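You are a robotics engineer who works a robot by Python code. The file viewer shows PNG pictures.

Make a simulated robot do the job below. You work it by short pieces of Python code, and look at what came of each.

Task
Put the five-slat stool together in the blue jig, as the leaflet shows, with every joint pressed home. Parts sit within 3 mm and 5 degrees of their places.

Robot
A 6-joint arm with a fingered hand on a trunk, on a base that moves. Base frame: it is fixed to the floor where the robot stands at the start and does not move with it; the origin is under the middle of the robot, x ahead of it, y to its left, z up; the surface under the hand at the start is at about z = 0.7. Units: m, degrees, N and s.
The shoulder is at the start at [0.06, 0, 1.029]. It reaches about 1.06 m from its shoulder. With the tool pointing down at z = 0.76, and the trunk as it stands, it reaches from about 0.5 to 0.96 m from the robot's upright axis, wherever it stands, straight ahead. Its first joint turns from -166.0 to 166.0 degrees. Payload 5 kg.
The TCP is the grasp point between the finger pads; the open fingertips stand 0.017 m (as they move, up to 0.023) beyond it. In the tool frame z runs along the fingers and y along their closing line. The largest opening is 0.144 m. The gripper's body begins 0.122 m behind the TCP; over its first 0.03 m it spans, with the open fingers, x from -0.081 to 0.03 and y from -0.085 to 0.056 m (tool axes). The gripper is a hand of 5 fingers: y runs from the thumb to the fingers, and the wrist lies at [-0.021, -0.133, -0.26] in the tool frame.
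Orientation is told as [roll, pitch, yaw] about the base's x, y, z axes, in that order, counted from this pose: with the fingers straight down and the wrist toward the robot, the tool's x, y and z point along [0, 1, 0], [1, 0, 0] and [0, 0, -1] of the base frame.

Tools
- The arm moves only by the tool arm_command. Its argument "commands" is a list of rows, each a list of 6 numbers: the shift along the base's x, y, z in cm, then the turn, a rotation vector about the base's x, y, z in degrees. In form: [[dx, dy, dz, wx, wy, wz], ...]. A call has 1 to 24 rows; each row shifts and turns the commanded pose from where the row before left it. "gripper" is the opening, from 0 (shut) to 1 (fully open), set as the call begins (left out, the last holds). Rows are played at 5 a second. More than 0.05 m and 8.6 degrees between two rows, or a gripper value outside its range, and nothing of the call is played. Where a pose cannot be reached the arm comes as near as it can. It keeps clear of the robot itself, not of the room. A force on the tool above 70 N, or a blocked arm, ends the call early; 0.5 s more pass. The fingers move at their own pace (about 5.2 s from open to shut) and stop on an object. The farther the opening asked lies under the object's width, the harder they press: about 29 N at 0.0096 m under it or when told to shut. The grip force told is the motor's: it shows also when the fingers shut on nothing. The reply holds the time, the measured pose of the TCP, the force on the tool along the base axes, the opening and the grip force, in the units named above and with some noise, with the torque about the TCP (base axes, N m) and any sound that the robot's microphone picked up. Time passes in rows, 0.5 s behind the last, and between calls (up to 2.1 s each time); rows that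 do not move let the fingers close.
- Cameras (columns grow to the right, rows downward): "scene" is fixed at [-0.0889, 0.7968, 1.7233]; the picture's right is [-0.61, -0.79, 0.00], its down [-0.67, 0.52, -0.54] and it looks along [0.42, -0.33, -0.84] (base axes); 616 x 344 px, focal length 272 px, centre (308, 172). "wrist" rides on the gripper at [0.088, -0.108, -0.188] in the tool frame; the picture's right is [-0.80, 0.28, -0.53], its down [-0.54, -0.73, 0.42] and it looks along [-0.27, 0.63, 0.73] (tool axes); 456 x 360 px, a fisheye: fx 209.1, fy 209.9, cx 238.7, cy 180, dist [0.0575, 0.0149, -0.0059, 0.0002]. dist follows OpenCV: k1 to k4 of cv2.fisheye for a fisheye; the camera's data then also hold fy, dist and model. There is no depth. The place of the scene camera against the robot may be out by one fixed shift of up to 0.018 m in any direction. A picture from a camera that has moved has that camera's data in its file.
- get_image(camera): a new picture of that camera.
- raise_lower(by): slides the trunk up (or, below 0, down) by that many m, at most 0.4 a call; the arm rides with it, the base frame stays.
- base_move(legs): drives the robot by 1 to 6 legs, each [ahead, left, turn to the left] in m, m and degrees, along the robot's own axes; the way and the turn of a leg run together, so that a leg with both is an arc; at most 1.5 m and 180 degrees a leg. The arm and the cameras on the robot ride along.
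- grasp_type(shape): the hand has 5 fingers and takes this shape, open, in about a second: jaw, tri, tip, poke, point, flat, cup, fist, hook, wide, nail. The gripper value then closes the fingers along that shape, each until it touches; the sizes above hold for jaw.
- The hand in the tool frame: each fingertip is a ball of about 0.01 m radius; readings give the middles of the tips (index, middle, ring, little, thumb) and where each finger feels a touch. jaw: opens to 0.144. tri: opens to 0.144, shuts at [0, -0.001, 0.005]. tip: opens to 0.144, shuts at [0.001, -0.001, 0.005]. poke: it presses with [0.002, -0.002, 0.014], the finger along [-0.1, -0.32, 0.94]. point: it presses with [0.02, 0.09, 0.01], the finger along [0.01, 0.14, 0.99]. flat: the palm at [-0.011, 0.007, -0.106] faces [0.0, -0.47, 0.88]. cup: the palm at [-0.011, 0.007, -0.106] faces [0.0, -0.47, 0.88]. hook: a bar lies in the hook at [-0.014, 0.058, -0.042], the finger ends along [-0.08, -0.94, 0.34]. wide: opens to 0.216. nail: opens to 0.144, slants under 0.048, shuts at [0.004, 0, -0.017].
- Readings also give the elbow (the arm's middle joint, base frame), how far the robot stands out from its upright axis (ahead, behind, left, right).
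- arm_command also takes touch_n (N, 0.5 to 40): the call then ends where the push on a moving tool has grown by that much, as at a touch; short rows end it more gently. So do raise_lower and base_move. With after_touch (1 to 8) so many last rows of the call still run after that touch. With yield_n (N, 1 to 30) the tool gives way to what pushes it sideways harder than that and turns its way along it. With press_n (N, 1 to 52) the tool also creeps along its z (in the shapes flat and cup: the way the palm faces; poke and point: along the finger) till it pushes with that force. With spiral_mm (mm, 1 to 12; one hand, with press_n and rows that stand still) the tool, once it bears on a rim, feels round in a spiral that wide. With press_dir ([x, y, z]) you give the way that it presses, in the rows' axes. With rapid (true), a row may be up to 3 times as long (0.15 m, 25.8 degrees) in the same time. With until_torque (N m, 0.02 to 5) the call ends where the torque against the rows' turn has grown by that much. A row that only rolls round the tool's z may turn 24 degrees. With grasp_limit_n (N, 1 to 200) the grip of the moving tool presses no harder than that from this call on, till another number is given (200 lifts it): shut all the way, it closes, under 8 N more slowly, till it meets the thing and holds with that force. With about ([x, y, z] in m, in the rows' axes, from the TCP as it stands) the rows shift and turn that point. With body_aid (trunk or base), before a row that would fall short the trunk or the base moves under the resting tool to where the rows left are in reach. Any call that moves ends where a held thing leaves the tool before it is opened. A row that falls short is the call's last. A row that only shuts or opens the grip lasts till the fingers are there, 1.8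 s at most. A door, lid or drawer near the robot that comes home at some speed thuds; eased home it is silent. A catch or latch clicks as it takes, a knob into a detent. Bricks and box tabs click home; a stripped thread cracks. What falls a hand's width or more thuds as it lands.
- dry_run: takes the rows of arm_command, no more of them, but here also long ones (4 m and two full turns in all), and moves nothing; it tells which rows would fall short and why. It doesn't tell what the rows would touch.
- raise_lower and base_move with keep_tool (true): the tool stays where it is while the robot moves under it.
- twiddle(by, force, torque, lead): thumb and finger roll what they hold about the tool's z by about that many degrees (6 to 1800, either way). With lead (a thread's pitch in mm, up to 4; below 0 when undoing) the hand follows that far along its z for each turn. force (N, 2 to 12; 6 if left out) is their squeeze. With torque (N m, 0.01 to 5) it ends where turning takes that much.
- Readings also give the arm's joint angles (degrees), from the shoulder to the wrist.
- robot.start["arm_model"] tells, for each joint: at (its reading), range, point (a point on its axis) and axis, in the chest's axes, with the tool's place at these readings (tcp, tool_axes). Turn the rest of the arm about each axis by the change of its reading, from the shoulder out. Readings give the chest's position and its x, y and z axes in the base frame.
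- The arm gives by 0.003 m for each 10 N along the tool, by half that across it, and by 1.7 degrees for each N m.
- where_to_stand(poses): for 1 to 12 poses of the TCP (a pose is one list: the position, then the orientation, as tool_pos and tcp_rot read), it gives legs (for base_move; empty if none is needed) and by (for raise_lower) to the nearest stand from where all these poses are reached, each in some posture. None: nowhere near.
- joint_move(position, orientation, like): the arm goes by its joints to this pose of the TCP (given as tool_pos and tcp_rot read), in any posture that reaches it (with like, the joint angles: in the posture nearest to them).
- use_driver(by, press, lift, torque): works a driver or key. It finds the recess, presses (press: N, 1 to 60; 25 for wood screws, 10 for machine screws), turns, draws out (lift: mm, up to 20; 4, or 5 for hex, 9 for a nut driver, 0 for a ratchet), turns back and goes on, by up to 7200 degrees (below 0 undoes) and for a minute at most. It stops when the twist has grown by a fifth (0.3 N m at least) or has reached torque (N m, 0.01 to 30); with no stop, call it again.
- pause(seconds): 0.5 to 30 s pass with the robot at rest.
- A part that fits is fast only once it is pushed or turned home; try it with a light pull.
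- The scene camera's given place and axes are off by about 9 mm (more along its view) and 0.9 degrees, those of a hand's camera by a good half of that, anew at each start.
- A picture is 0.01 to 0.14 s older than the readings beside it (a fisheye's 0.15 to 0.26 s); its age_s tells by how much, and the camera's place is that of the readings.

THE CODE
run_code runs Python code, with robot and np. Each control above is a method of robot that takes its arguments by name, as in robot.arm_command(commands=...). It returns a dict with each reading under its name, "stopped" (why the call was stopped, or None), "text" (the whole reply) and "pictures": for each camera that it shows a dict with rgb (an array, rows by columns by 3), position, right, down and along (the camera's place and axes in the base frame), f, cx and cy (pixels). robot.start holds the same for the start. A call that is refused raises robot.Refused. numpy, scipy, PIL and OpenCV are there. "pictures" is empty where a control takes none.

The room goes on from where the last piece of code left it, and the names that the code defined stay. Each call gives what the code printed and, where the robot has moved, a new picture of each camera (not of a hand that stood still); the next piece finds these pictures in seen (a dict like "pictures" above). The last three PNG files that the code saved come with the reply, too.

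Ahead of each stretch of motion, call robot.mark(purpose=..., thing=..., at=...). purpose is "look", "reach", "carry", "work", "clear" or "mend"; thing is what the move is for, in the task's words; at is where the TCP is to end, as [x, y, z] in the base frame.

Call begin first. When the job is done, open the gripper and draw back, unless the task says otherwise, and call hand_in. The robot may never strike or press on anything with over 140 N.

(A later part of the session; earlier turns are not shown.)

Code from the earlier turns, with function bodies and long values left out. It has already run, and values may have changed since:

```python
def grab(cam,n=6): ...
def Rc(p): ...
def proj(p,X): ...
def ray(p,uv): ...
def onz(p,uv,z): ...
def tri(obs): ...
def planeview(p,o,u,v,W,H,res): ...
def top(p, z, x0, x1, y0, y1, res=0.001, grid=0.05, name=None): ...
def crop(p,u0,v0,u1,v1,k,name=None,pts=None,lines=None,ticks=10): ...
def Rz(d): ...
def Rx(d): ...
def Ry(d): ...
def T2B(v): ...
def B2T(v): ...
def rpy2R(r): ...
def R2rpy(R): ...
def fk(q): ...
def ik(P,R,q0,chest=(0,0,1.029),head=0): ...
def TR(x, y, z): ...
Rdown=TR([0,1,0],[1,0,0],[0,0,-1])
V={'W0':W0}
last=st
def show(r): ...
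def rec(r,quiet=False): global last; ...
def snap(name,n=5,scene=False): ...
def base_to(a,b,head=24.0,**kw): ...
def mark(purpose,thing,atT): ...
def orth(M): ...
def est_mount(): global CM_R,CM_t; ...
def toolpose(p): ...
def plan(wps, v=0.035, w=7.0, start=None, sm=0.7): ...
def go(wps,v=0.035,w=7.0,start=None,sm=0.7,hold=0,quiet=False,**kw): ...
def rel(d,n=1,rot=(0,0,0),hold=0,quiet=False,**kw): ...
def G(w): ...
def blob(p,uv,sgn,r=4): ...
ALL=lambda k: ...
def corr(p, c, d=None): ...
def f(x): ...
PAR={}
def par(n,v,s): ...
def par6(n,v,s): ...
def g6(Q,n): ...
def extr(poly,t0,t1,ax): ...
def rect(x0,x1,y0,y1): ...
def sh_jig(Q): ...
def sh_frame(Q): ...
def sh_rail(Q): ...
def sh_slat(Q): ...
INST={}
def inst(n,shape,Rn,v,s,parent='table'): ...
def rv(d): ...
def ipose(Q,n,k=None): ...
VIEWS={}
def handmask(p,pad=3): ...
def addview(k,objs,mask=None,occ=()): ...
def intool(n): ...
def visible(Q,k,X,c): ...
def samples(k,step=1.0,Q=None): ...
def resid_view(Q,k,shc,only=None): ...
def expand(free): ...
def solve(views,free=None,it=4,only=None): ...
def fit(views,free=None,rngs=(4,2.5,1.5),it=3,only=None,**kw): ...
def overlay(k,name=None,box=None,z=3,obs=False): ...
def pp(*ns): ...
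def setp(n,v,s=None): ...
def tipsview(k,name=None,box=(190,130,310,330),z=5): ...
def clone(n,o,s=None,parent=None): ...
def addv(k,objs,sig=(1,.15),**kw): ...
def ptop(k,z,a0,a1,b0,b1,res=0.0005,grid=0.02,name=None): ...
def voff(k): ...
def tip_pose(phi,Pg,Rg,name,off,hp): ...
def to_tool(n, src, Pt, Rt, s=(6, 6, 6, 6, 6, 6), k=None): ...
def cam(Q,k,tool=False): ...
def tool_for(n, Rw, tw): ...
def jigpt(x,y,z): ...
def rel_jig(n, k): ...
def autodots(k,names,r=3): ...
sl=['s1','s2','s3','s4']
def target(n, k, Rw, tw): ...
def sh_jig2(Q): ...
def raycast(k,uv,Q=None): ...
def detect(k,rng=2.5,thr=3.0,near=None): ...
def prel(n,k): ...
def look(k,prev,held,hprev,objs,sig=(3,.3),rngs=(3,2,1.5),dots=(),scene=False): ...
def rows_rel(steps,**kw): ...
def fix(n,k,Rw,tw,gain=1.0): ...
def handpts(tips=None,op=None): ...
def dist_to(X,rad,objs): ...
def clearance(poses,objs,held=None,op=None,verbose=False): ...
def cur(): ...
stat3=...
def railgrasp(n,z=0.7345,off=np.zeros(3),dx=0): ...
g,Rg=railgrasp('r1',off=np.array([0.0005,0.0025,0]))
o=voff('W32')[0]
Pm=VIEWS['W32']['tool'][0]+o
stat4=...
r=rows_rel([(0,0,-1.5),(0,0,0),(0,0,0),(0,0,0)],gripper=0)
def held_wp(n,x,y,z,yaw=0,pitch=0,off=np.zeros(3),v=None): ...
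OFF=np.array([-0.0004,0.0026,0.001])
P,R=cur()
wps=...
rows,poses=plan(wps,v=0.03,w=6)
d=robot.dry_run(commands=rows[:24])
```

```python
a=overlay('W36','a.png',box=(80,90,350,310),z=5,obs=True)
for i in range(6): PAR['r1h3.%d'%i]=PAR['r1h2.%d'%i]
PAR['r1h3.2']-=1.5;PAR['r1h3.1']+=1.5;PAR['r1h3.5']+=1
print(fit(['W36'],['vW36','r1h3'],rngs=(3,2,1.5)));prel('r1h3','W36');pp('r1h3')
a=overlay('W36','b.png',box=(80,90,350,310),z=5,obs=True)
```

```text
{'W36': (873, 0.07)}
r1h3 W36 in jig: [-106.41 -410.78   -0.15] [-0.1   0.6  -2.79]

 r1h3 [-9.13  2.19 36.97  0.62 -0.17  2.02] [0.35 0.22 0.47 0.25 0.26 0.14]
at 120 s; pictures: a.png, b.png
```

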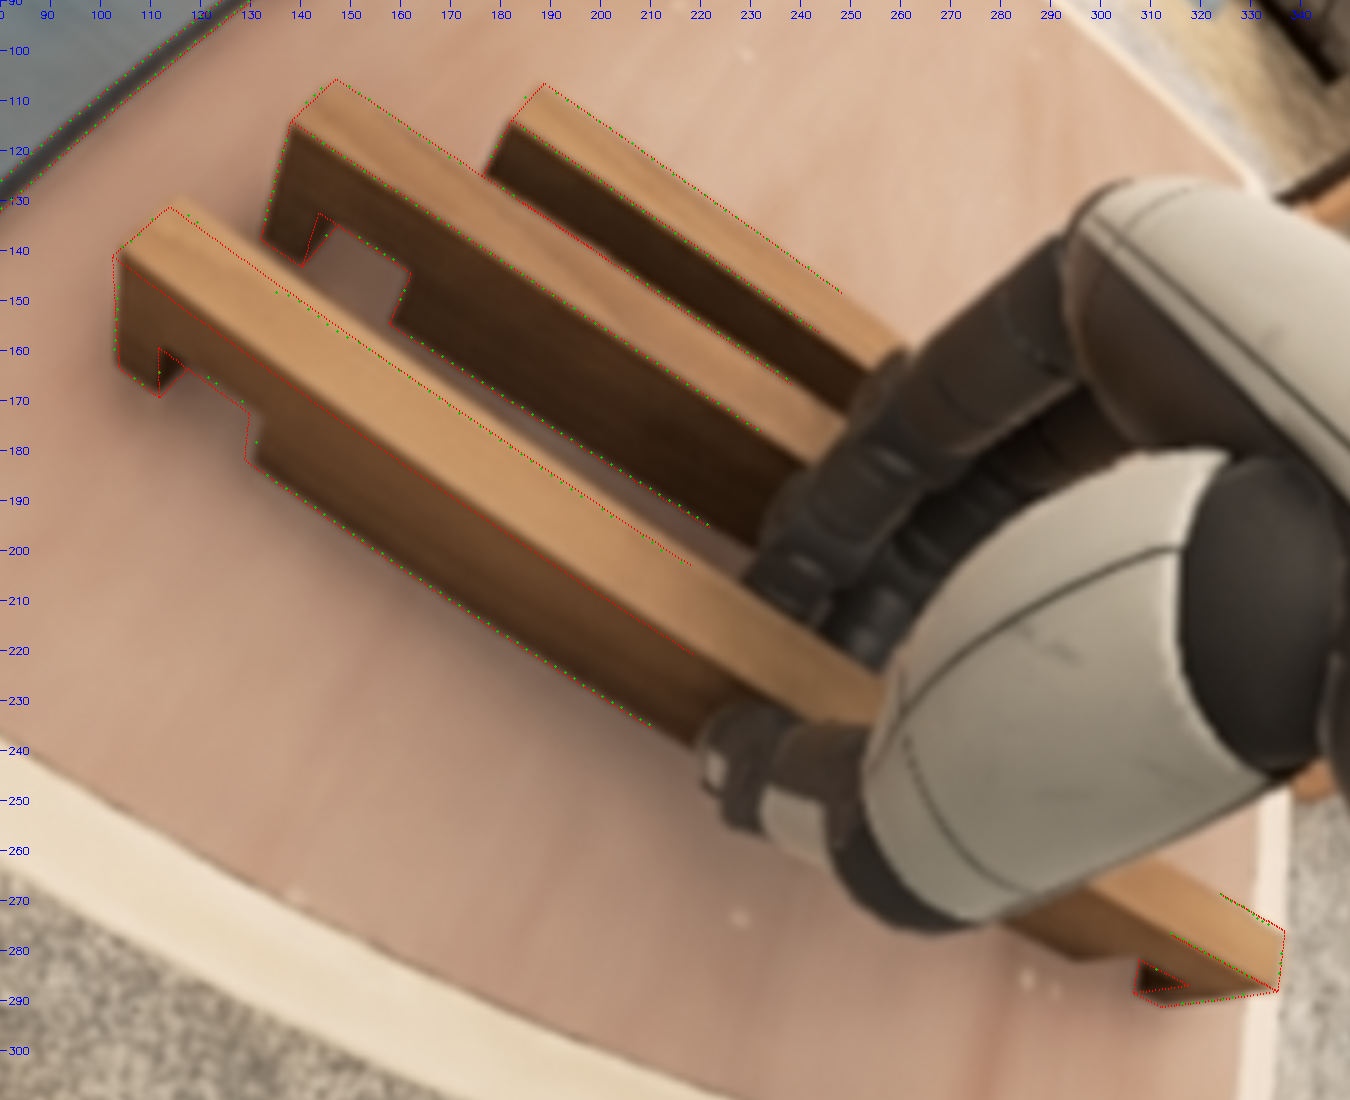

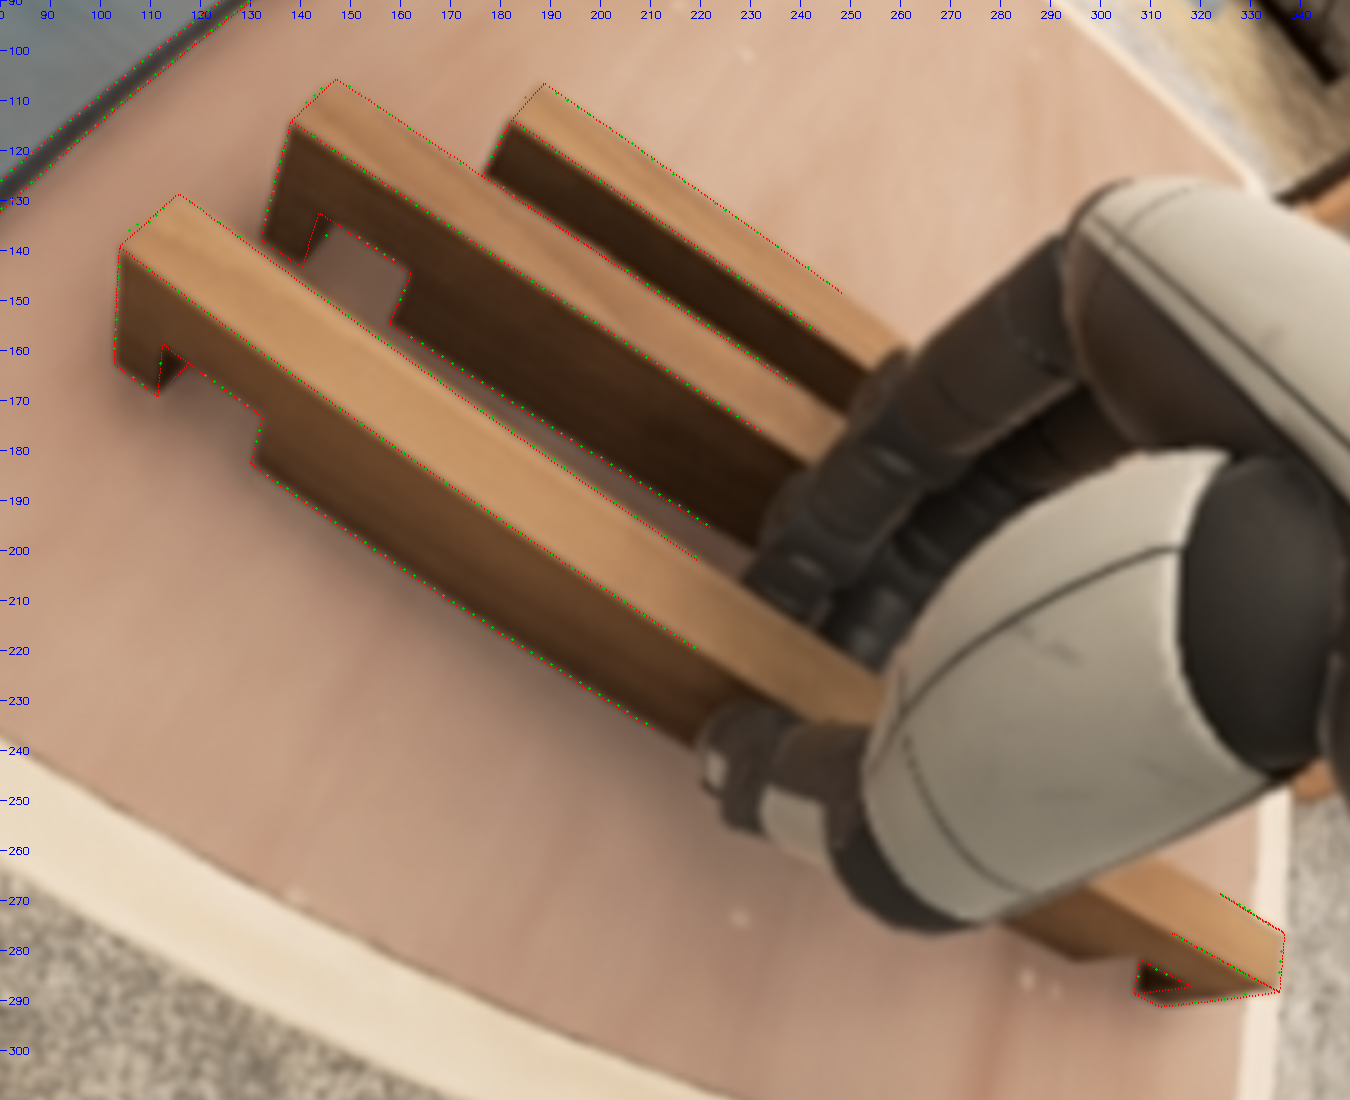

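```python
def score(k,n):
    detect(k,1.5);r=resid_view(dict(PAR),k,{},[n]);o=VIEWS[k]['obs'].get(n)
    if o is None: return 0
    r=r[:len(o['w'])]*0.4/o['w'];return float((o['w']*np.exp(-r**2/2/0.3**2)).sum())
def look(k,prev,held,hprev,objs,sig=(3,.3),rngs=(3,2,1.5),dots=(),scene=False,take=True):
    if take: snap(k,scene=scene)
    if held: clone(held,hprev)
    addv(k,objs+([held] if held else []),sig=sig)
    fr=['v'+k]+([held] if held else []);names=expand(fr);x0={n:PAR[n] for n in names};res=[]
    for rg in ([rngs,(6,4,2.5,1.5),(9,6,4,2.5,1.5)] if held else [(5,3,2,1.5)]):
        PAR.update(x0);o=fit([k],fr,rngs=rg,it=2);res.append((score(k,held) if held else 0,{n:PAR[n] for n in names}))
    PAR.update(max(res,key=lambda x:x[0])[1])
    if dots: autodots(k,dots)
    o=fit([k],fr,rngs=(1.5,))
    print(o,[round(x[0]) for x in res],voff(k))
    if held: print('   in hand',g6(PAR,held).round(2));return prel(held,k)
def thread_wps(n,a_end):
    return [held_wp(n,-232,-380,125,off=OFF),held_wp(n,-240,-130,178,-8,off=OFF),held_wp(n,-190,-40,178,-36,off=OFF),held_wp(n,-120,35,178,-28,off=OFF),held_wp(n,-45,60,178,-3,off=OFF),held_wp(n,a_end*0.5+(-45)*0.5,20,175,0,off=OFF),held_wp(n,a_end-np.sign(a_end)*3,0,152,0,off=OFF,v=0.02)]
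wps=[(P+[-0.002,0,0.03],R,0.015)]+thread_wps('r1h3',PAR['nu'])
rows,poses=plan(wps,v=0.03,w=6);print(len(rows));c=clearance(poses[1:],stat4,'r1h3',verbose=True)
q=last['joint angles']
for P_,R_ in poses[::3]: q,e,_=ik(T2B(P_),R_,q,last['chest position'],24.2);print(q.round(),round(e))
```

```text
37
hand clearance (15.6, 'r2', 3) at row 0.0 pt [ 0.008  0.032 -0.02   0.011]
held clearance (8.6, 'FR', 210) at row 25.7
[15.6, 21.9, 34.7, 57.2, 85.0, 113.5, 142.0, 168.7, 174.3, 150.1, 124.0, 98.8, 74.8, 53.8, 37.0, 32.4, 31.1, 27.7, 23.7, 21.8, 24.6, 26.4, 37.9, 59.1, 49.9, 37.6, 35.2, 34.9, 36.0, 44.0, 55.3, 54.9, 53.1, 49.7, 46.5, 44.6, 44.0] [32.2, 33.5, 40.0, 57.7, 64.8, 68.4, 70.9, 78.4, 77.5, 70.3, 68.0, 67.4, 67.9, 69.4, 71.7, 74.8, 76.1, 72.9, 69.0, 51.8, 39.7, 29.8, 29.5, 29.6, 31.6, 21.4, 9.4, 14.2, 34.5, 34.8, 33.6, 31.6, 27.3, 21.4, 15.4, 10.9, 9.3]
[  33.   33.    0.  111.   73.   22. -111.] 0
[  34.   28.    0.  113.   65.   23. -103.] 0
[  37.   15.    0.  123.   59.   28. -102.] 0
[ 38.   1.   0. 133.  50.  32. -97.] 0
[ 26.  -9.   0. 141.  43.  23. -73.] 0
[  9. -17.   0. 144.   8.  18. -20.] 0
[-10. -17.   0. 142. -41.  26.  43.] 0
[-24.  -5.   0. 131. -61.  46.  76.] 0
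[-29.   7.   0. 118. -62.  51.  77.] 0
[-27.  13.   0. 110. -56.  42.  64.] 0
[-21.  19.   0. 102. -39.  31.  39.] 0
[-15.  27.   0.  91. -26.  30.  19.] 0
[-12.  35.   0.  82. -22.  31.  13.] 0
at 120 s; pictures: none, as the robot has not moved
```

```python
def thread1(n): return [held_wp(n,-232,-380,125,off=OFF),held_wp(n,-238,-130,178,-8,off=OFF),held_wp(n,-195,-45,178,-35,off=OFF)]
def thread2(n,a_end):
    if a_end>0: return [held_wp(n,-105,45,178,-30,off=OFF),held_wp(n,-20,50,178,-14,off=OFF),held_wp(n,60,10,172,0,off=OFF),held_wp(n,a_end-2,0,149,0,off=OFF,v=0.02)]
    return [held_wp(n,-105,48,178,-30,off=OFF),held_wp(n,-50,62,178,-8,off=OFF),held_wp(n,-62,25,174,0,off=OFF),held_wp(n,a_end+2,0,149,0,off=OFF,v=0.02)]
wps=[(P+[-0.002,0,0.03],R,0.015)]+thread1('r1h3')
rows,poses=plan(wps,v=0.03,w=6);d=robot.dry_run(commands=rows);print(len(rows),d['text']);c=clearance(poses[1:],stat4,'r1h3')
if min(c)>12 and d['text'].startswith('every'):
    r=go(wps,v=0.03,w=6)
    look('W37',None,'r1h4','r1h3',stat4+sl,scene=True);overlay('W37','a.png')
    wps=thread2('r1h4',PAR['nu']);rows,poses=plan(wps,v=0.025,w=5);d=robot.dry_run(commands=rows);print(len(rows),d['text']);c=clearance(poses,stat4,'r1h4',verbose=True)
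```

```text
23 every row is in reach
fingertips at the last pose, as now bent (base frame): [[0.272, 0.157, 0.909], [0.268, 0.135, 0.908], [0.263, 0.111, 0.913], [0.26, 0.09, 0.93], [0.237, 0.156, 0.91]]
hand clearance (15.6, 'r2', 3) at row 0.0 pt [ 0.008  0.032 -0.02   0.011]
held clearance (32.2, 'r2', 322) at row 0.0
t 125.2 stop: None | posT [0.2924 0.0373 0.913 ] rot [0.0, -0.6, -8.4] | F_T [ 0.1  0.1 -1.5] M_T [ 0.01 -0.03 -0.01] | open 0.018 grip 28.7
    touch: [[0.01, 0.0112, 0.005], [-0.0142, 0.0101, 0.0046], [-0.0376, 0.0076, 0.0009], -, [0.0006, -0.0068, 0.0031]]
    joints allow a turn about the tool's z of: [170.0, -30.0]
{'W37': (1190, 0.08)} [82, 121, 120] (array([0.0028, 0.0056, 0.0007]), array([-0.3127,  0.0773, -0.1863]))
   in hand [-8.26  1.97 37.38  1.53  0.26  4.47]
r1h4 W37 in jig: [-191.3   -40.34  175.22] [  0.43   0.79 -37.36]
16 every row is in reach
fingertips at the last pose, as now bent (base frame): [[0.501, 0.323, 0.882], [0.511, 0.301, 0.882], [0.521, 0.279, 0.886], [0.532, 0.261, 0.904], [0.474, 0.299, 0.883]]
hand clearance (28.1, 'FR', 49) at row 1.3 pt [-0.06   0.045 -0.045  0.013]
held clearance (6.3, 'FR', 18) at row 16.0
[29.9, 28.5, 30.2, 43.8, 61.9, 47.8, 32.0, 28.9, 31.3, 36.1, 45.6, 52.4, 52.1, 52.6, 48.5, 43.8, 42.3] [39.7, 36.9, 34.3, 34.6, 34.8, 35.0, 34.9, 17.7, 15.7, 31.3, 34.2, 32.6, 30.6, 26.3, 17.6, 9.2, 6.3]
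at 125 s; pictures: scene, wrist, a.png
```

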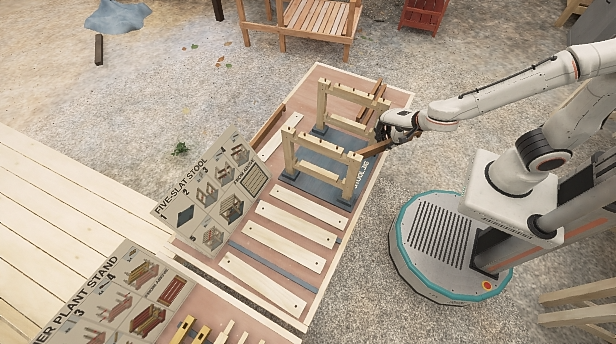

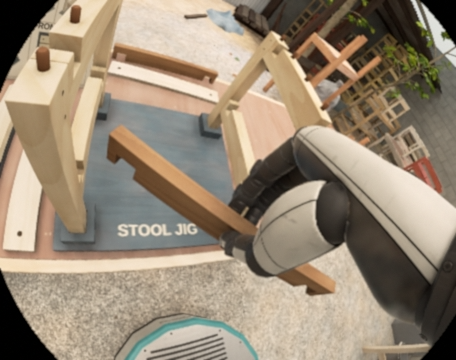

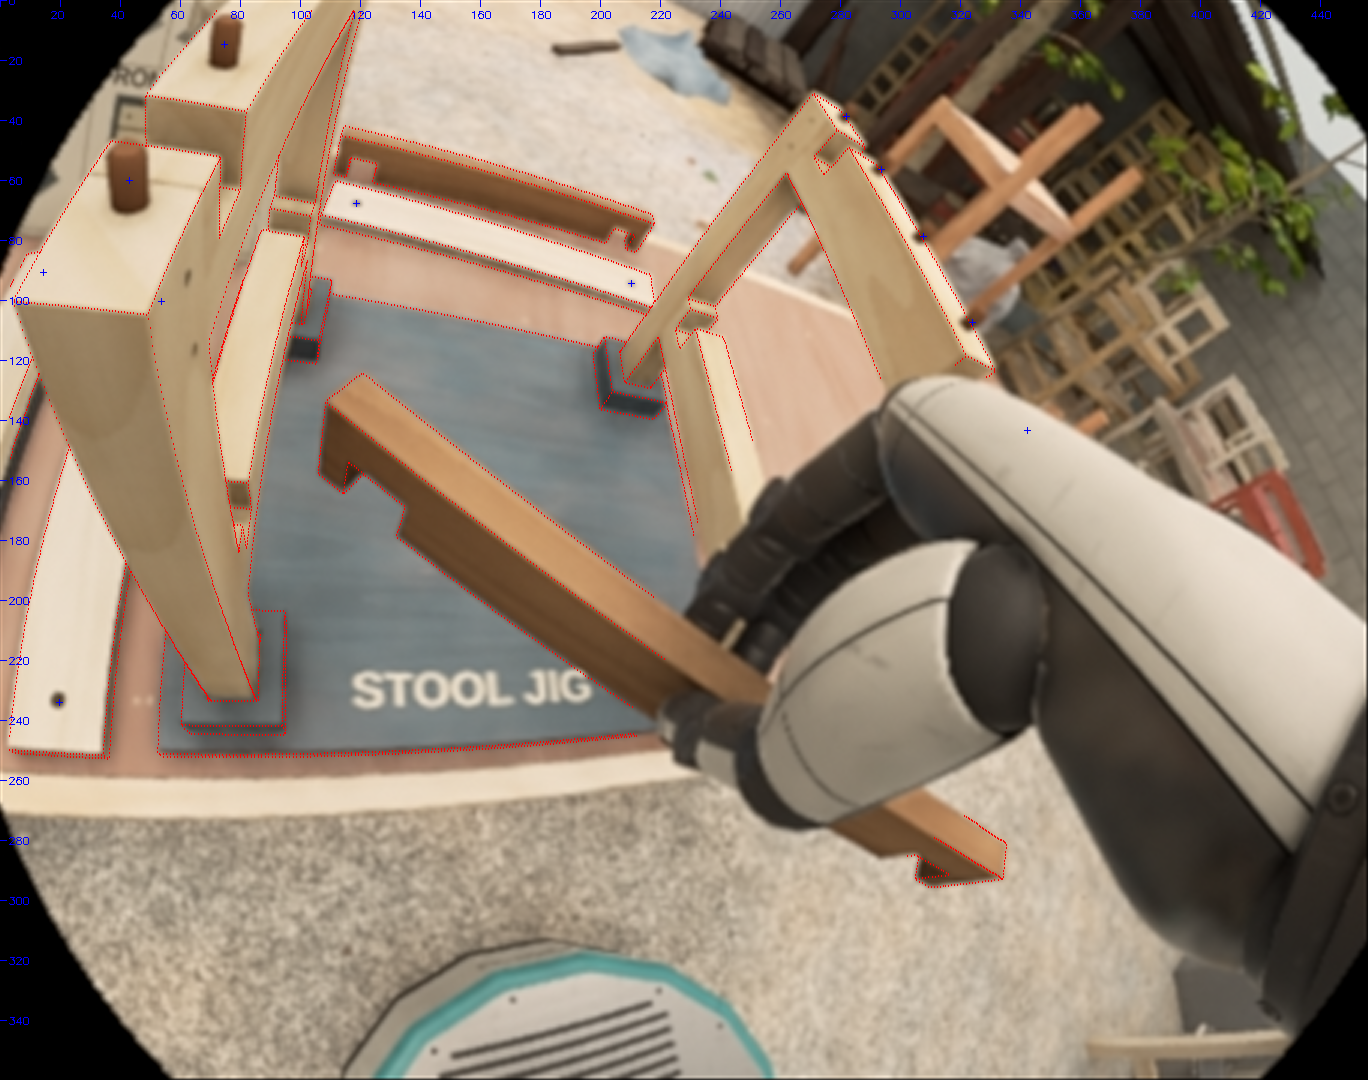

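```python
OFF=np.array([0.001,0.004,0.0008])
wps=thread2('r1h4',PAR['nu']);wps[-1]=held_wp('r1h4',PAR['nu']-3,0,151,0,off=OFF,v=0.02)
r=go(wps,v=0.025,w=5,hold=1)
look('W38',None,'r1h5','r1h4',stat4+sl,scene=True);overlay('W38','a.png')
addview('S:W38',stat4+['r1h5']);overlay('S:W38','b.png',box=(265,70,400,215),z=7);
```

```text
t 129.7 stop: None | posT [0.5674 0.0791 0.8889] rot [-0.2, -1.6, 28.4] | F_T [-1.1 -0.3 -1.8] M_T [ 0.06 -0.02  0.02] | open 0.0166 grip 29.4
    touch: [[0.0092, 0.0121, 0.0047], [-0.0142, 0.0108, 0.0048], [-0.0383, 0.0069, 0.0011], -, [0.0011, -0.0082, 0.0027]]
    joints allow a turn about the tool's z of: [80.0, 0.0]
{'W38': (765, 0.12)} [99, 98, 97] (array([ 0.0027,  0.0002, -0.0004]), array([ 0.5104, -0.0967,  0.4221]))
   in hand [-9.12  1.94 37.76  1.29 -0.29  4.76]
r1h5 W38 in jig: [ 89.96  -4.4  148.37] [ 0.09 -0.37 -0.29]
at 130 s; pictures: scene, wrist, a.png, b.png
```

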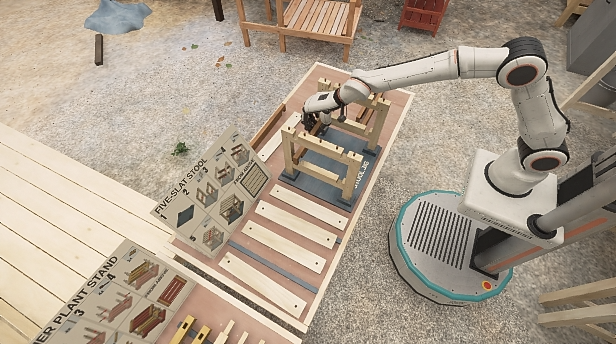

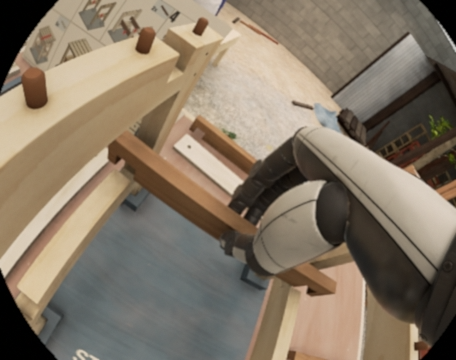

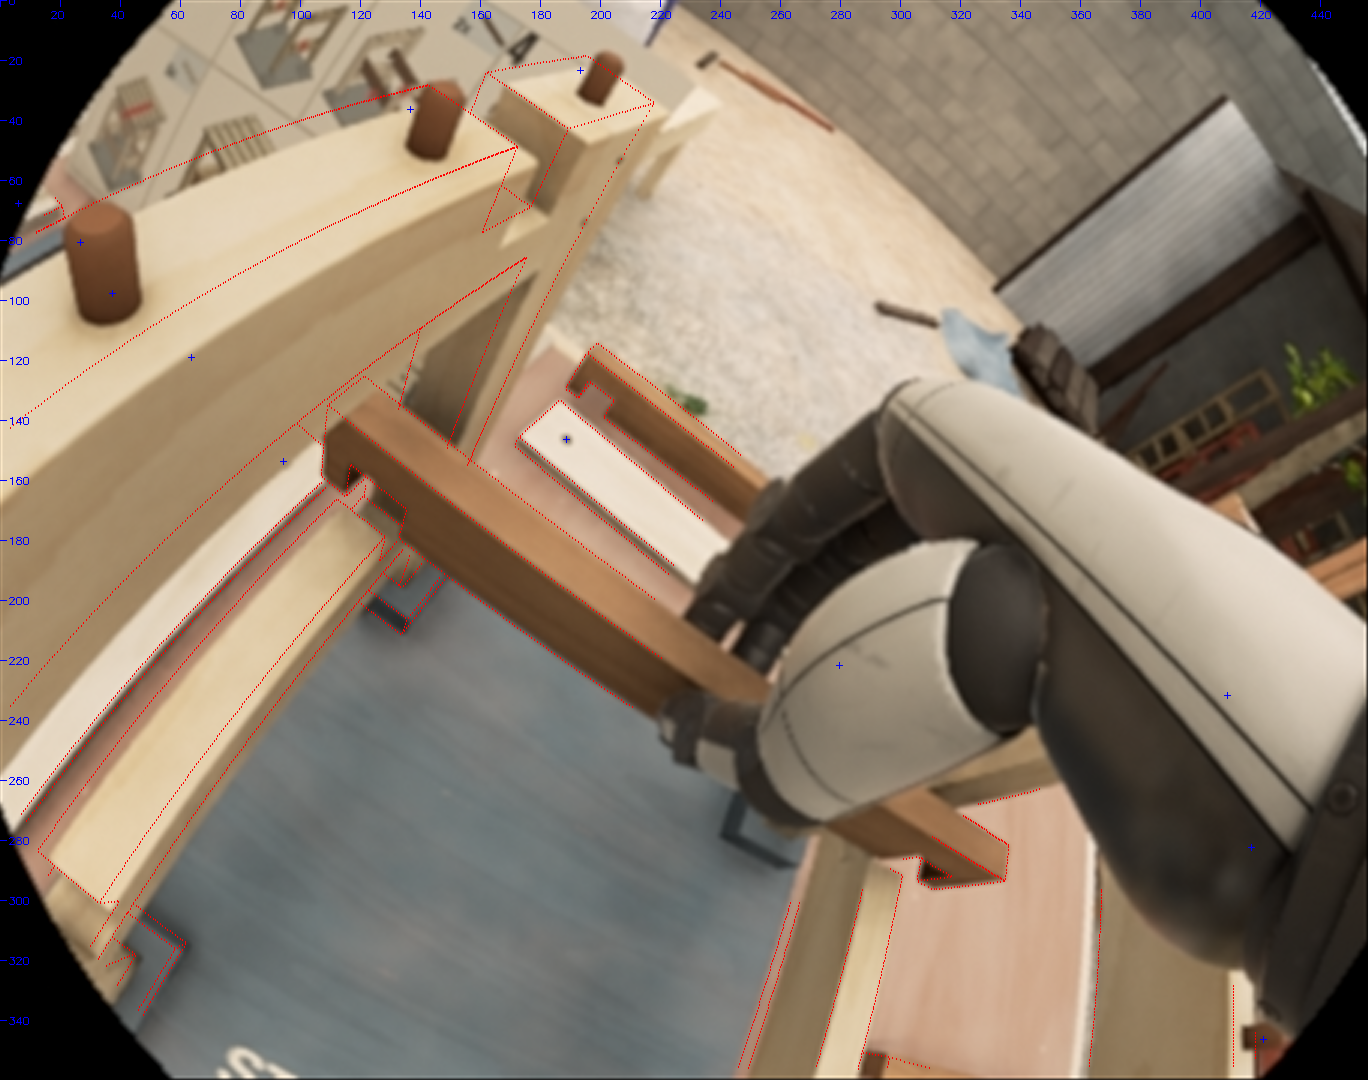

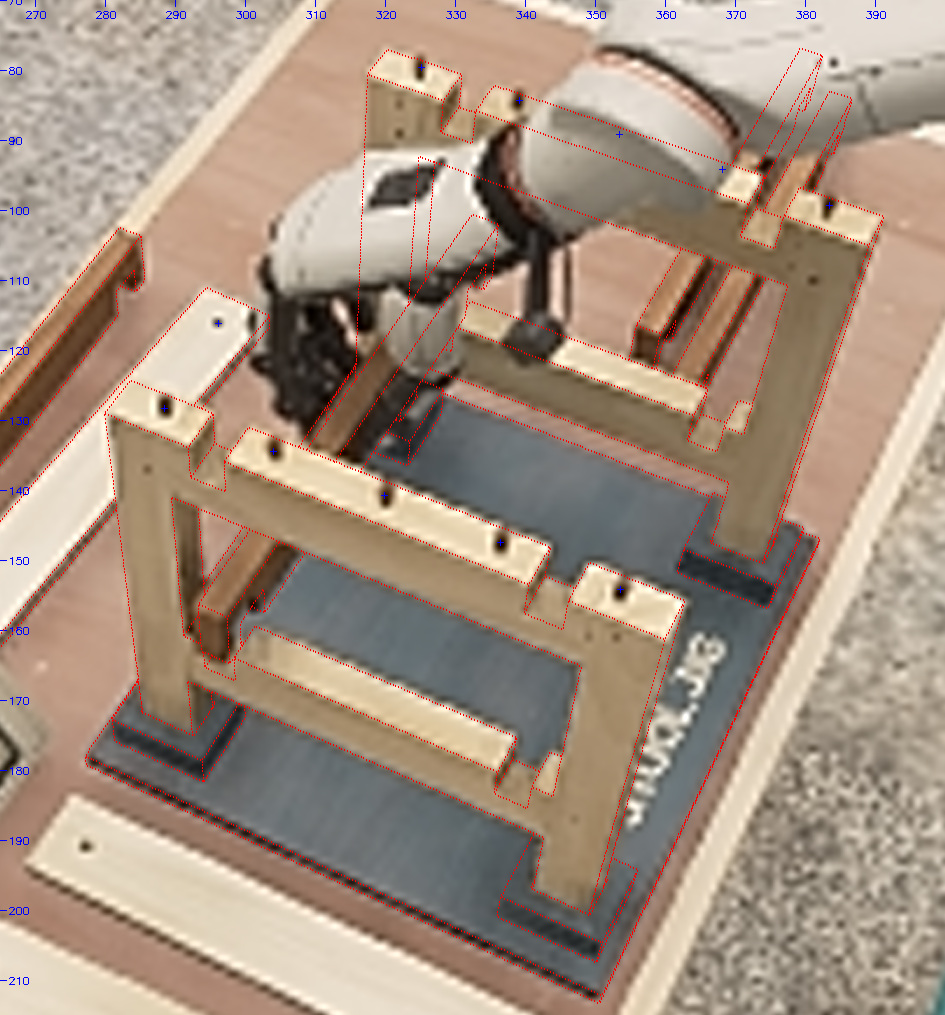

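```python
print(last['joint angles'])
def score_all(k,ns):
    detect(k,1.5);s=0
    for n in ns:
        o=VIEWS[k]['obs'].get(n)
        if o is None: continue
        r=resid_view(PAR,k,{},[n])[:len(o['w'])]*0.4/o['w'];s+=float((o['w']*np.exp(-r**2/2/0.4**2)).sum())
    return s
def look(k,held,hprev,objs,sig=(3,.3),dots=(),scene=False,take=True,extra=()):
    global OFF
    if take: snap(k,scene=scene)
    if held: clone(held,hprev)
    addv(k,objs+([held] if held else []),sig=sig)
    v0=Rc(cam(PAR,k))@OFF*1000
    for i in range(3): setp('v%s.%d'%(k,i),v0[i])
    sc=[]
    for fr,only,RG in [(['v'+k],objs,[(4,2.5,1.5),(9,6,4,2.5,1.5)])]+([([held],[held],[(3,2,1.5),(6,4,2.5,1.5),(9,6,4,2.5,1.5)])] if held else []):
        names=expand(fr);x0={n:PAR[n] for n in names};res=[]
        for rg in RG:
            PAR.update(x0);fit([k],fr,rngs=rg,it=2,only=only);res.append((score_all(k,only),{n:PAR[n] for n in names}))
        PAR.update(max(res,key=lambda x:x[0])[1]);sc.append([round(x[0]) for x in res])
    if dots: autodots(k,dots)
    o=fit([k],['v'+k]+([held] if held else [])+list(extra),rngs=(2,1.5))
    OFF=0.5*OFF+0.5*voff(k)[0]
    print(o,sc,voff(k))
    if extra: pp(*extra)
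    if held: print('   in hand',g6(PAR,held).round(2));return prel(held,k)
look('W38','r1h5','r1h4',stat4+sl,take=False);overlay('W38','a.png');
```

```text
[-11.7, 34.1, 0.0, 83.3, -19.0, 28.5, 9.3]
{'W38': (1256, 0.07)} [[529, 530], [101, 98, 98]] (array([0.0019, 0.0047, 0.0013]), array([-0.1656, -0.0673,  0.1833]))
   in hand [-8.35  1.89 37.5   1.26 -0.44  4.85]
r1h5 W38 in jig: [ 88.97   0.35 150.4 ] [-0.73 -0.38 -0.61]
at 130 s; pictures: a.png
```

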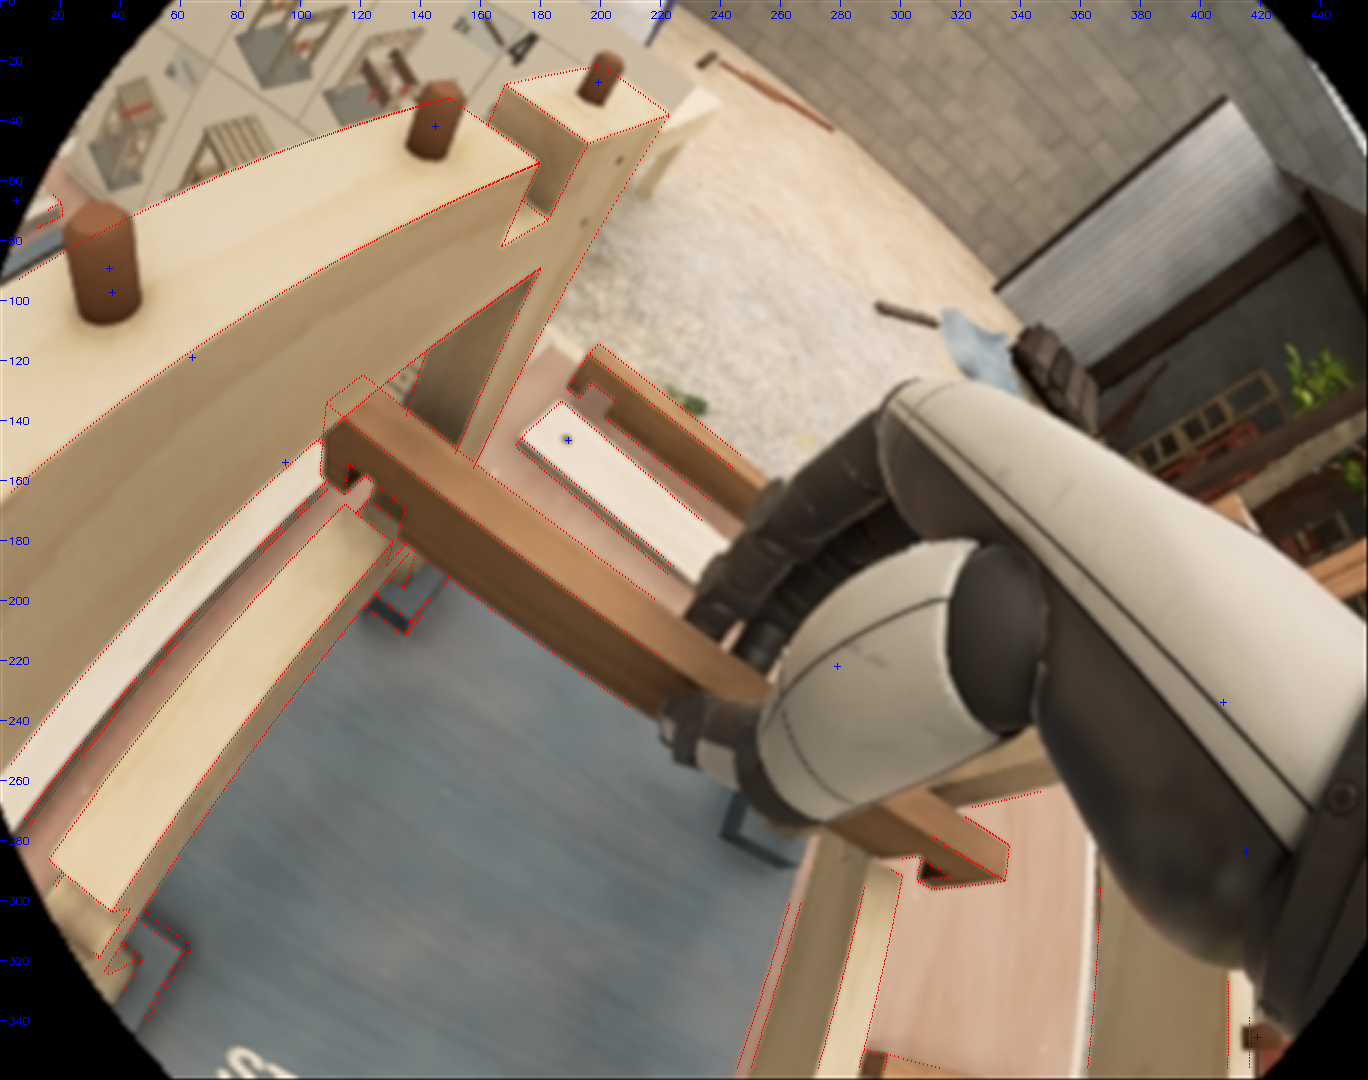

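```python
def visible(Q,k,X,c):
    vis=np.ones(len(X),bool);Xc=(X-c['position']*1000)@Rc(c).T
    for n in VIEWS[k]['objs']+VIEWS[k]['occ']:
        c2=cam(Q,k,intool(n));C=c2['position']*1000
        R,t=ipose(Q,n,k);Bx=INST[n][0](Q)[1];o=(C-t)@R;d=Xc@Rc(c2)@R;d[np.abs(d)<1e-9]=1e-9
        for lo,hi in Bx:
            t0=(lo+0.15-o)/d;t1=(hi-0.15-o)/d;tn=np.minimum(t0,t1).max(1);tf=np.maximum(t0,t1).min(1)
            vis&=~((tn<tf)&(tn<1)&(tf>0))
    return vis
d=fix('r1h5','W38',np.eye(3),[PAR['nu'],0.1,146]);print(d)
r=rows_rel([d/2,d/2,(0,0,0)])
R_,t_=look('W39','r1h6','r1h5',stat4+sl)
d=fix('r1h6','W39',np.eye(3),[PAR['nu'],0.1,t_[2]]);print(d);d[3:]*=0.6
r=rows_rel([d]+[(0,0,-5)]*10,touch_n=5)
R_,t_=look('W40','r1h7','r1h6',stat4+sl);overlay('W40','a.png');
```

```text
[ 2.9498 -0.7569 -4.2726  0.7296  0.3864  0.6134]
t 130.6 stop: None | posT [0.5696 0.0778 0.8828] rot [0.2, -1.5, 28.7] | F_T [ 0.2  1.  -2. ] M_T [-0.01 -0.01  0.01] | open 0.0166 grip 29.2
    touch: [[0.0093, 0.0123, 0.0051], [-0.0149, 0.0101, 0.0047], [-0.0379, 0.0076, 0.001], -, [0.0002, -0.008, 0.0027]]
    joints allow a turn about the tool's z of: [80.0, 0.0]
{'W39': (1245, 0.07)} [[536, 536], [103, 101, 101]] (array([0.0004, 0.0035, 0.0017]), array([-0.2737,  0.1001,  0.203 ]))
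   in hand [-9.13  1.9  37.62  1.28 -0.46  4.74]
r1h6 W39 in jig: [ 91.26  -2.45 146.41] [-0.42 -0.03  0.06]
[ 0.5157  2.2844  0.0653  0.4155  0.0335 -0.0605]
t 132.8 stop: stopped in row 9: the force on the tool changed by as much as was asked; the commanded pose now lies on the row's line, as far along as the tool got | posT [0.5712 0.0812 0.8564] rot [0.6, -1.0, 28.8] | F_T [ 0.6 -0.2 -1.1] M_T [-0.01  0.    0.  ] | open 0.0165 grip 28.7
    touch: [[0.0089, 0.0118, 0.0051], [-0.0155, 0.01, 0.0051], [-0.0379, 0.0082, 0.001], -, [0.0002, -0.0076, 0.0033]]
    joints allow a turn about the tool's z of: [0.0, 0.0]
    stopped in row 9: the force on the tool changed by as much as was asked; the commanded pose now lies on the row's line, as far along as the tool got
{'W40': (1293, 0.08)} [[512, 512], [93, 95, 93]] (array([0.0006, 0.0041, 0.0018]), array([-0.179 , -0.0218,  0.1025]))
   in hand [-9.6   1.94 37.47  1.05 -1.03  4.62]
r1h7 W40 in jig: [ 92.08   0.86 119.01] [-0.48 -0.06  0.12]
at 133 s; pictures: scene, wrist, a.png
```

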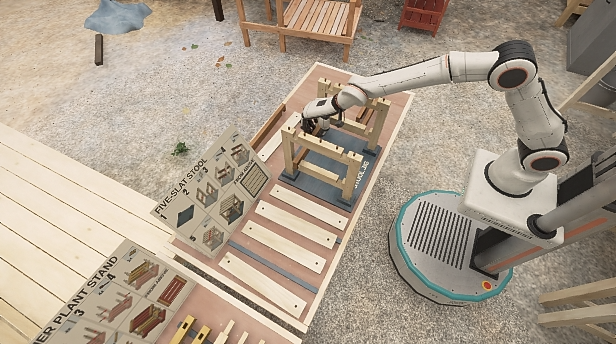

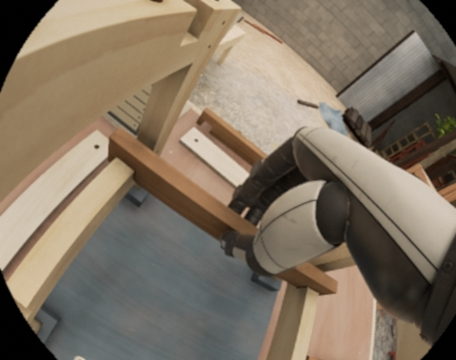

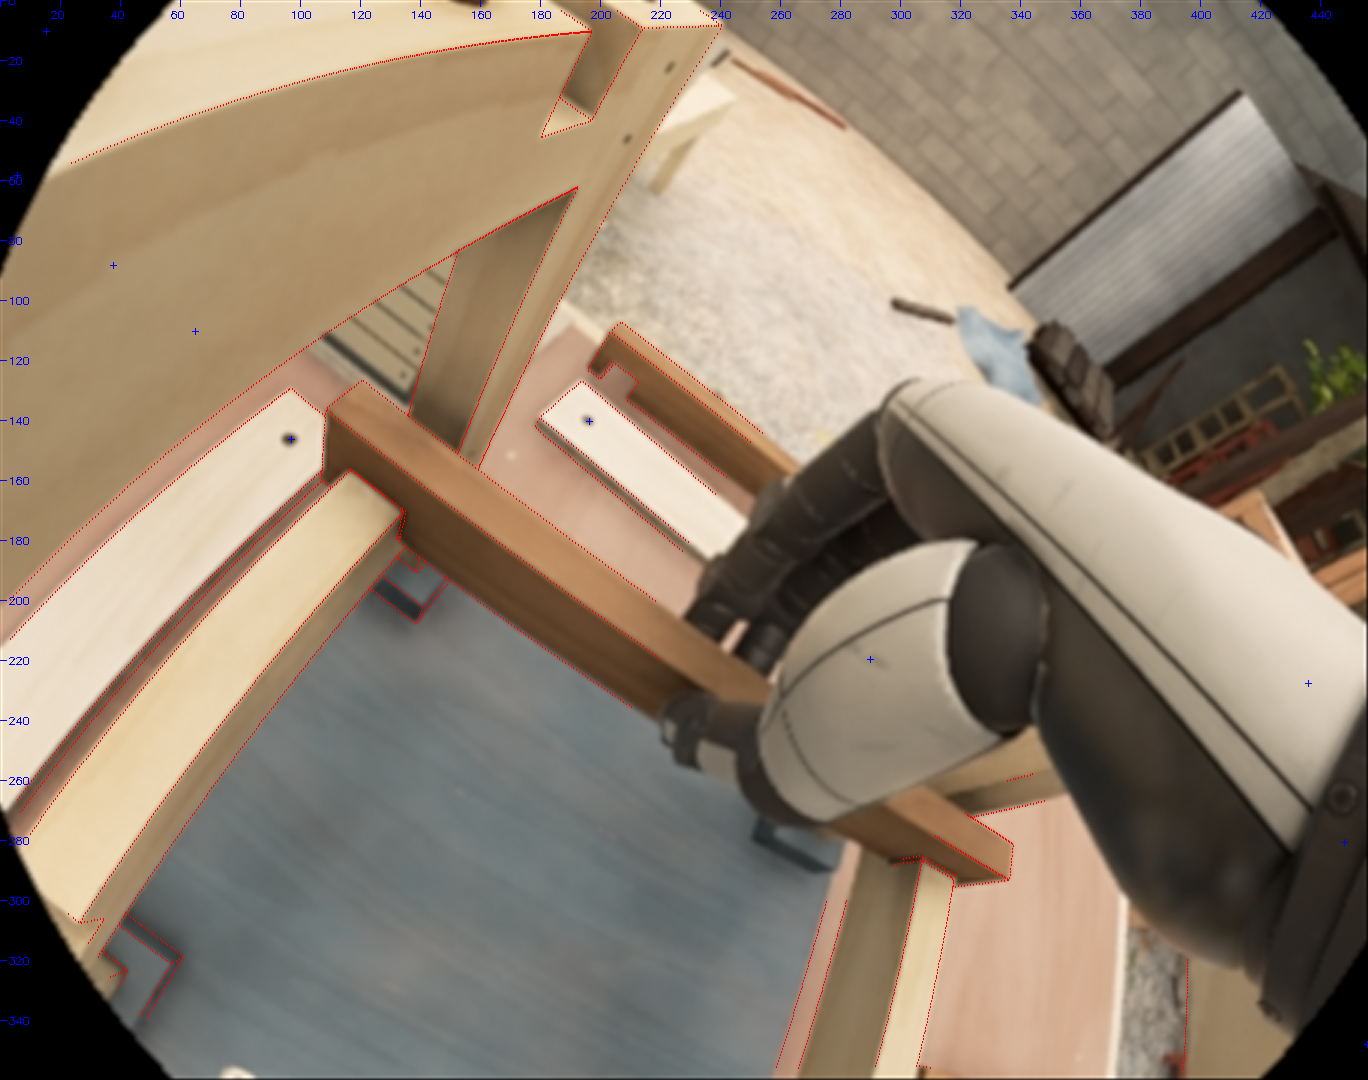

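```python
mark('work','first low rail',held_wp('r1h7',PAR['nu'],0,96.5,off=OFF)[0])
r=rows_rel([(-0.5,-0.7,0.3,0.2,0,0),(-0.4,-0.6,0),(0,0,-2)]+[(0,0,-4.5)]*5,touch_n=8)
R_,t_=look('W41','r1h8','r1h7',stat4+sl);overlay('W41','a.png');
```

```text
t 134.9 stop: None | posT [0.5719 0.08   0.8344] rot [0.9, -1.7, 28.9] | F_T [-1.   2.5  4.2] M_T [0.01 0.02 0.04] | open 0.0165 grip 29.1
    touch: [[0.0088, 0.0118, 0.0045], [-0.0155, 0.0102, 0.0051], [-0.0377, 0.0083, 0.001], -, [-0.0002, -0.0078, 0.0036]]
    joints allow a turn about the tool's z of: [0.0, 0.0]
{'W41': (1187, 0.07)} [[491, 491], [78, 77, 78]] (array([0.0005, 0.0048, 0.0008]), array([-0.3017,  0.0884,  0.0046]))
   in hand [-9.53  1.96 37.52  1.24 -0.9   4.68]
r1h8 W41 in jig: [91.81  0.17 97.4 ] [-0.24 -0.27 -0.01]
at 135 s; pictures: scene, wrist, a.png
```

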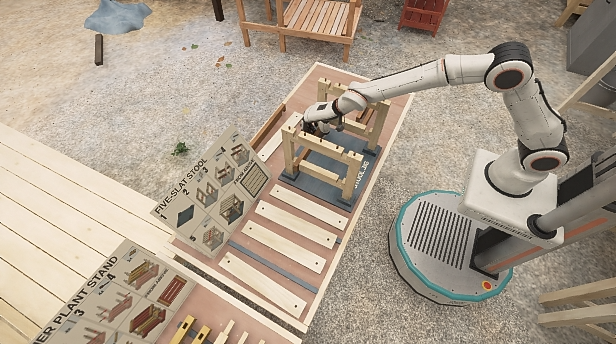

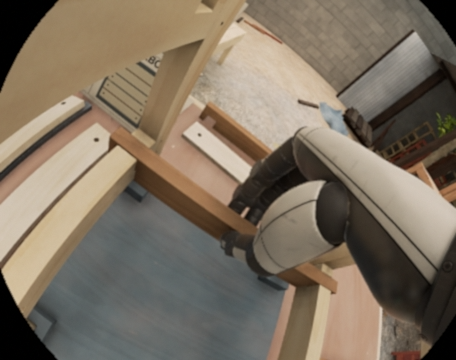

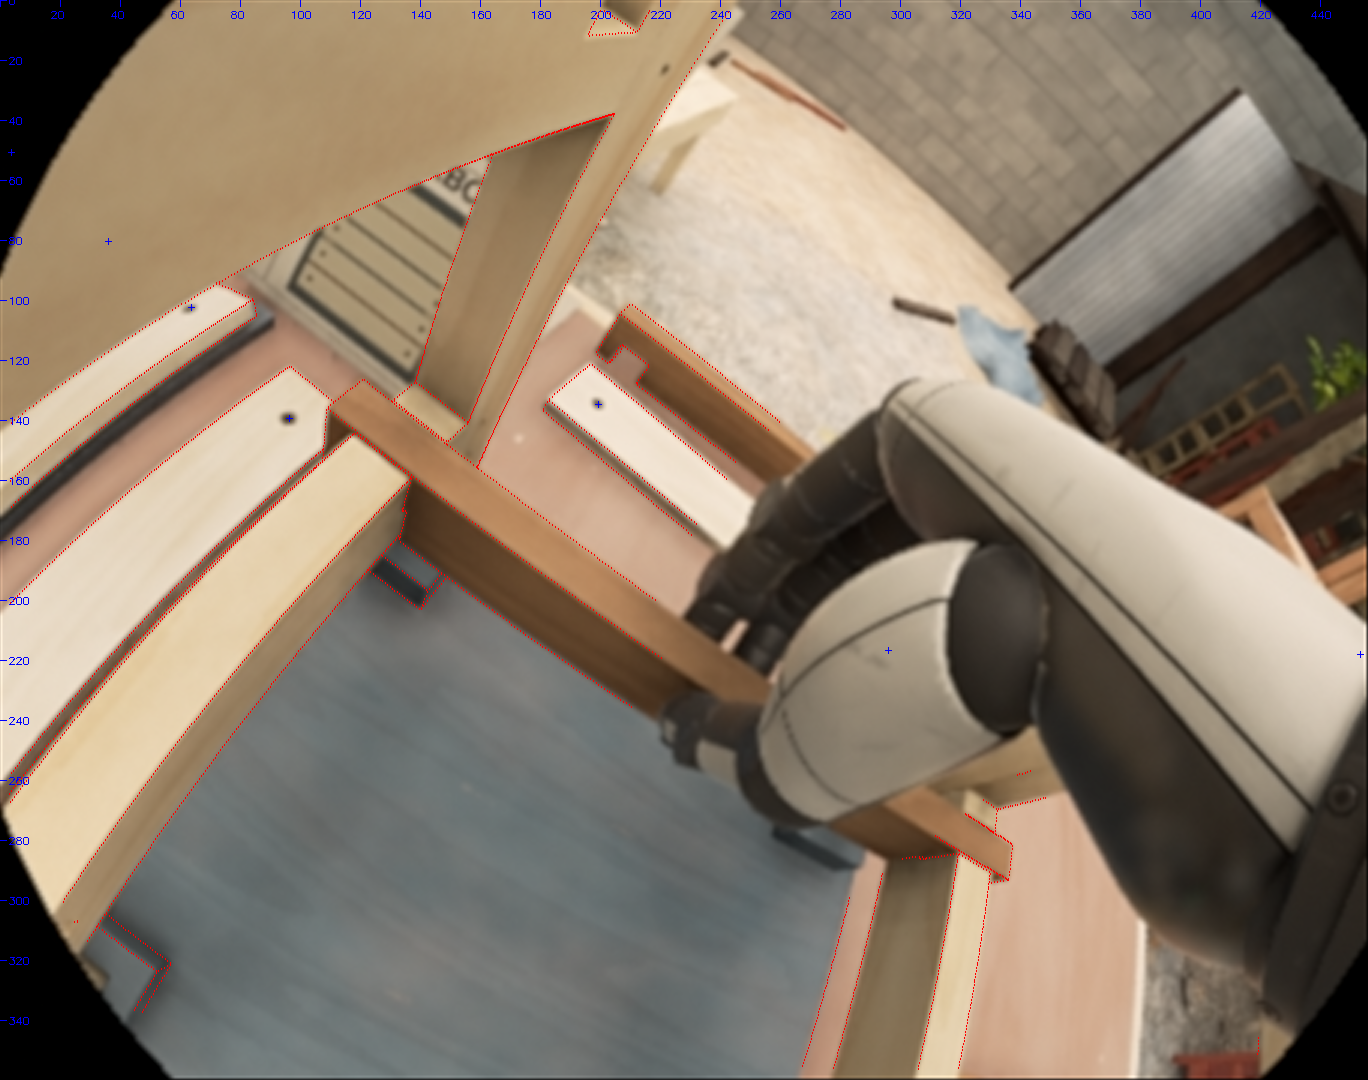

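```python
r=rec(robot.arm_command(commands=[[0]*6]*8,press_n=35,press_dir=[0,0,-1]));print(r['fingertips'])
R_,t_=look('W42','r1h9','r1h8',stat4+sl);overlay('W42','a.png');
```

```text
t 136.8 stop: None | posT [0.5734 0.0789 0.8198] rot [0.8, -2.2, 29.1] | F_T [-5.7  0.  25.5] M_T [-0.01  0.05  0.1 ] | open 0.0193 grip 28.7
    mean force: [-5.18, -0.85, 20.73]
    touch: [[0.0087, 0.0114, 0.0042], [-0.0141, 0.0094, 0.0042], [-0.0383, 0.0069, 0.0004], -, [0.0013, -0.0098, 0.0025]]
    joints allow a turn about the tool's z of: [0.0, 0.0]
[[0.0087, 0.017, 0.0036], [-0.0153, 0.0162, 0.0043], [-0.0392, 0.0144, -0.0003], [-0.0598, 0.0165, -0.0162], [0.0021, -0.017, 0.0028]]
{'W42': (1305, 0.09)} [[532, 532], [1, 71, 72]] (array([0.0007, 0.0044, 0.0015]), array([-0.3221, -0.02  , -0.0244]))
   in hand [-13.98   1.1   23.81   2.23  -0.12   4.41]
r1h9 W42 in jig: [92.66 -5.74 95.46] [ 0.61 -0.05  0.55]
at 137 s; pictures: scene, wrist, a.png
```

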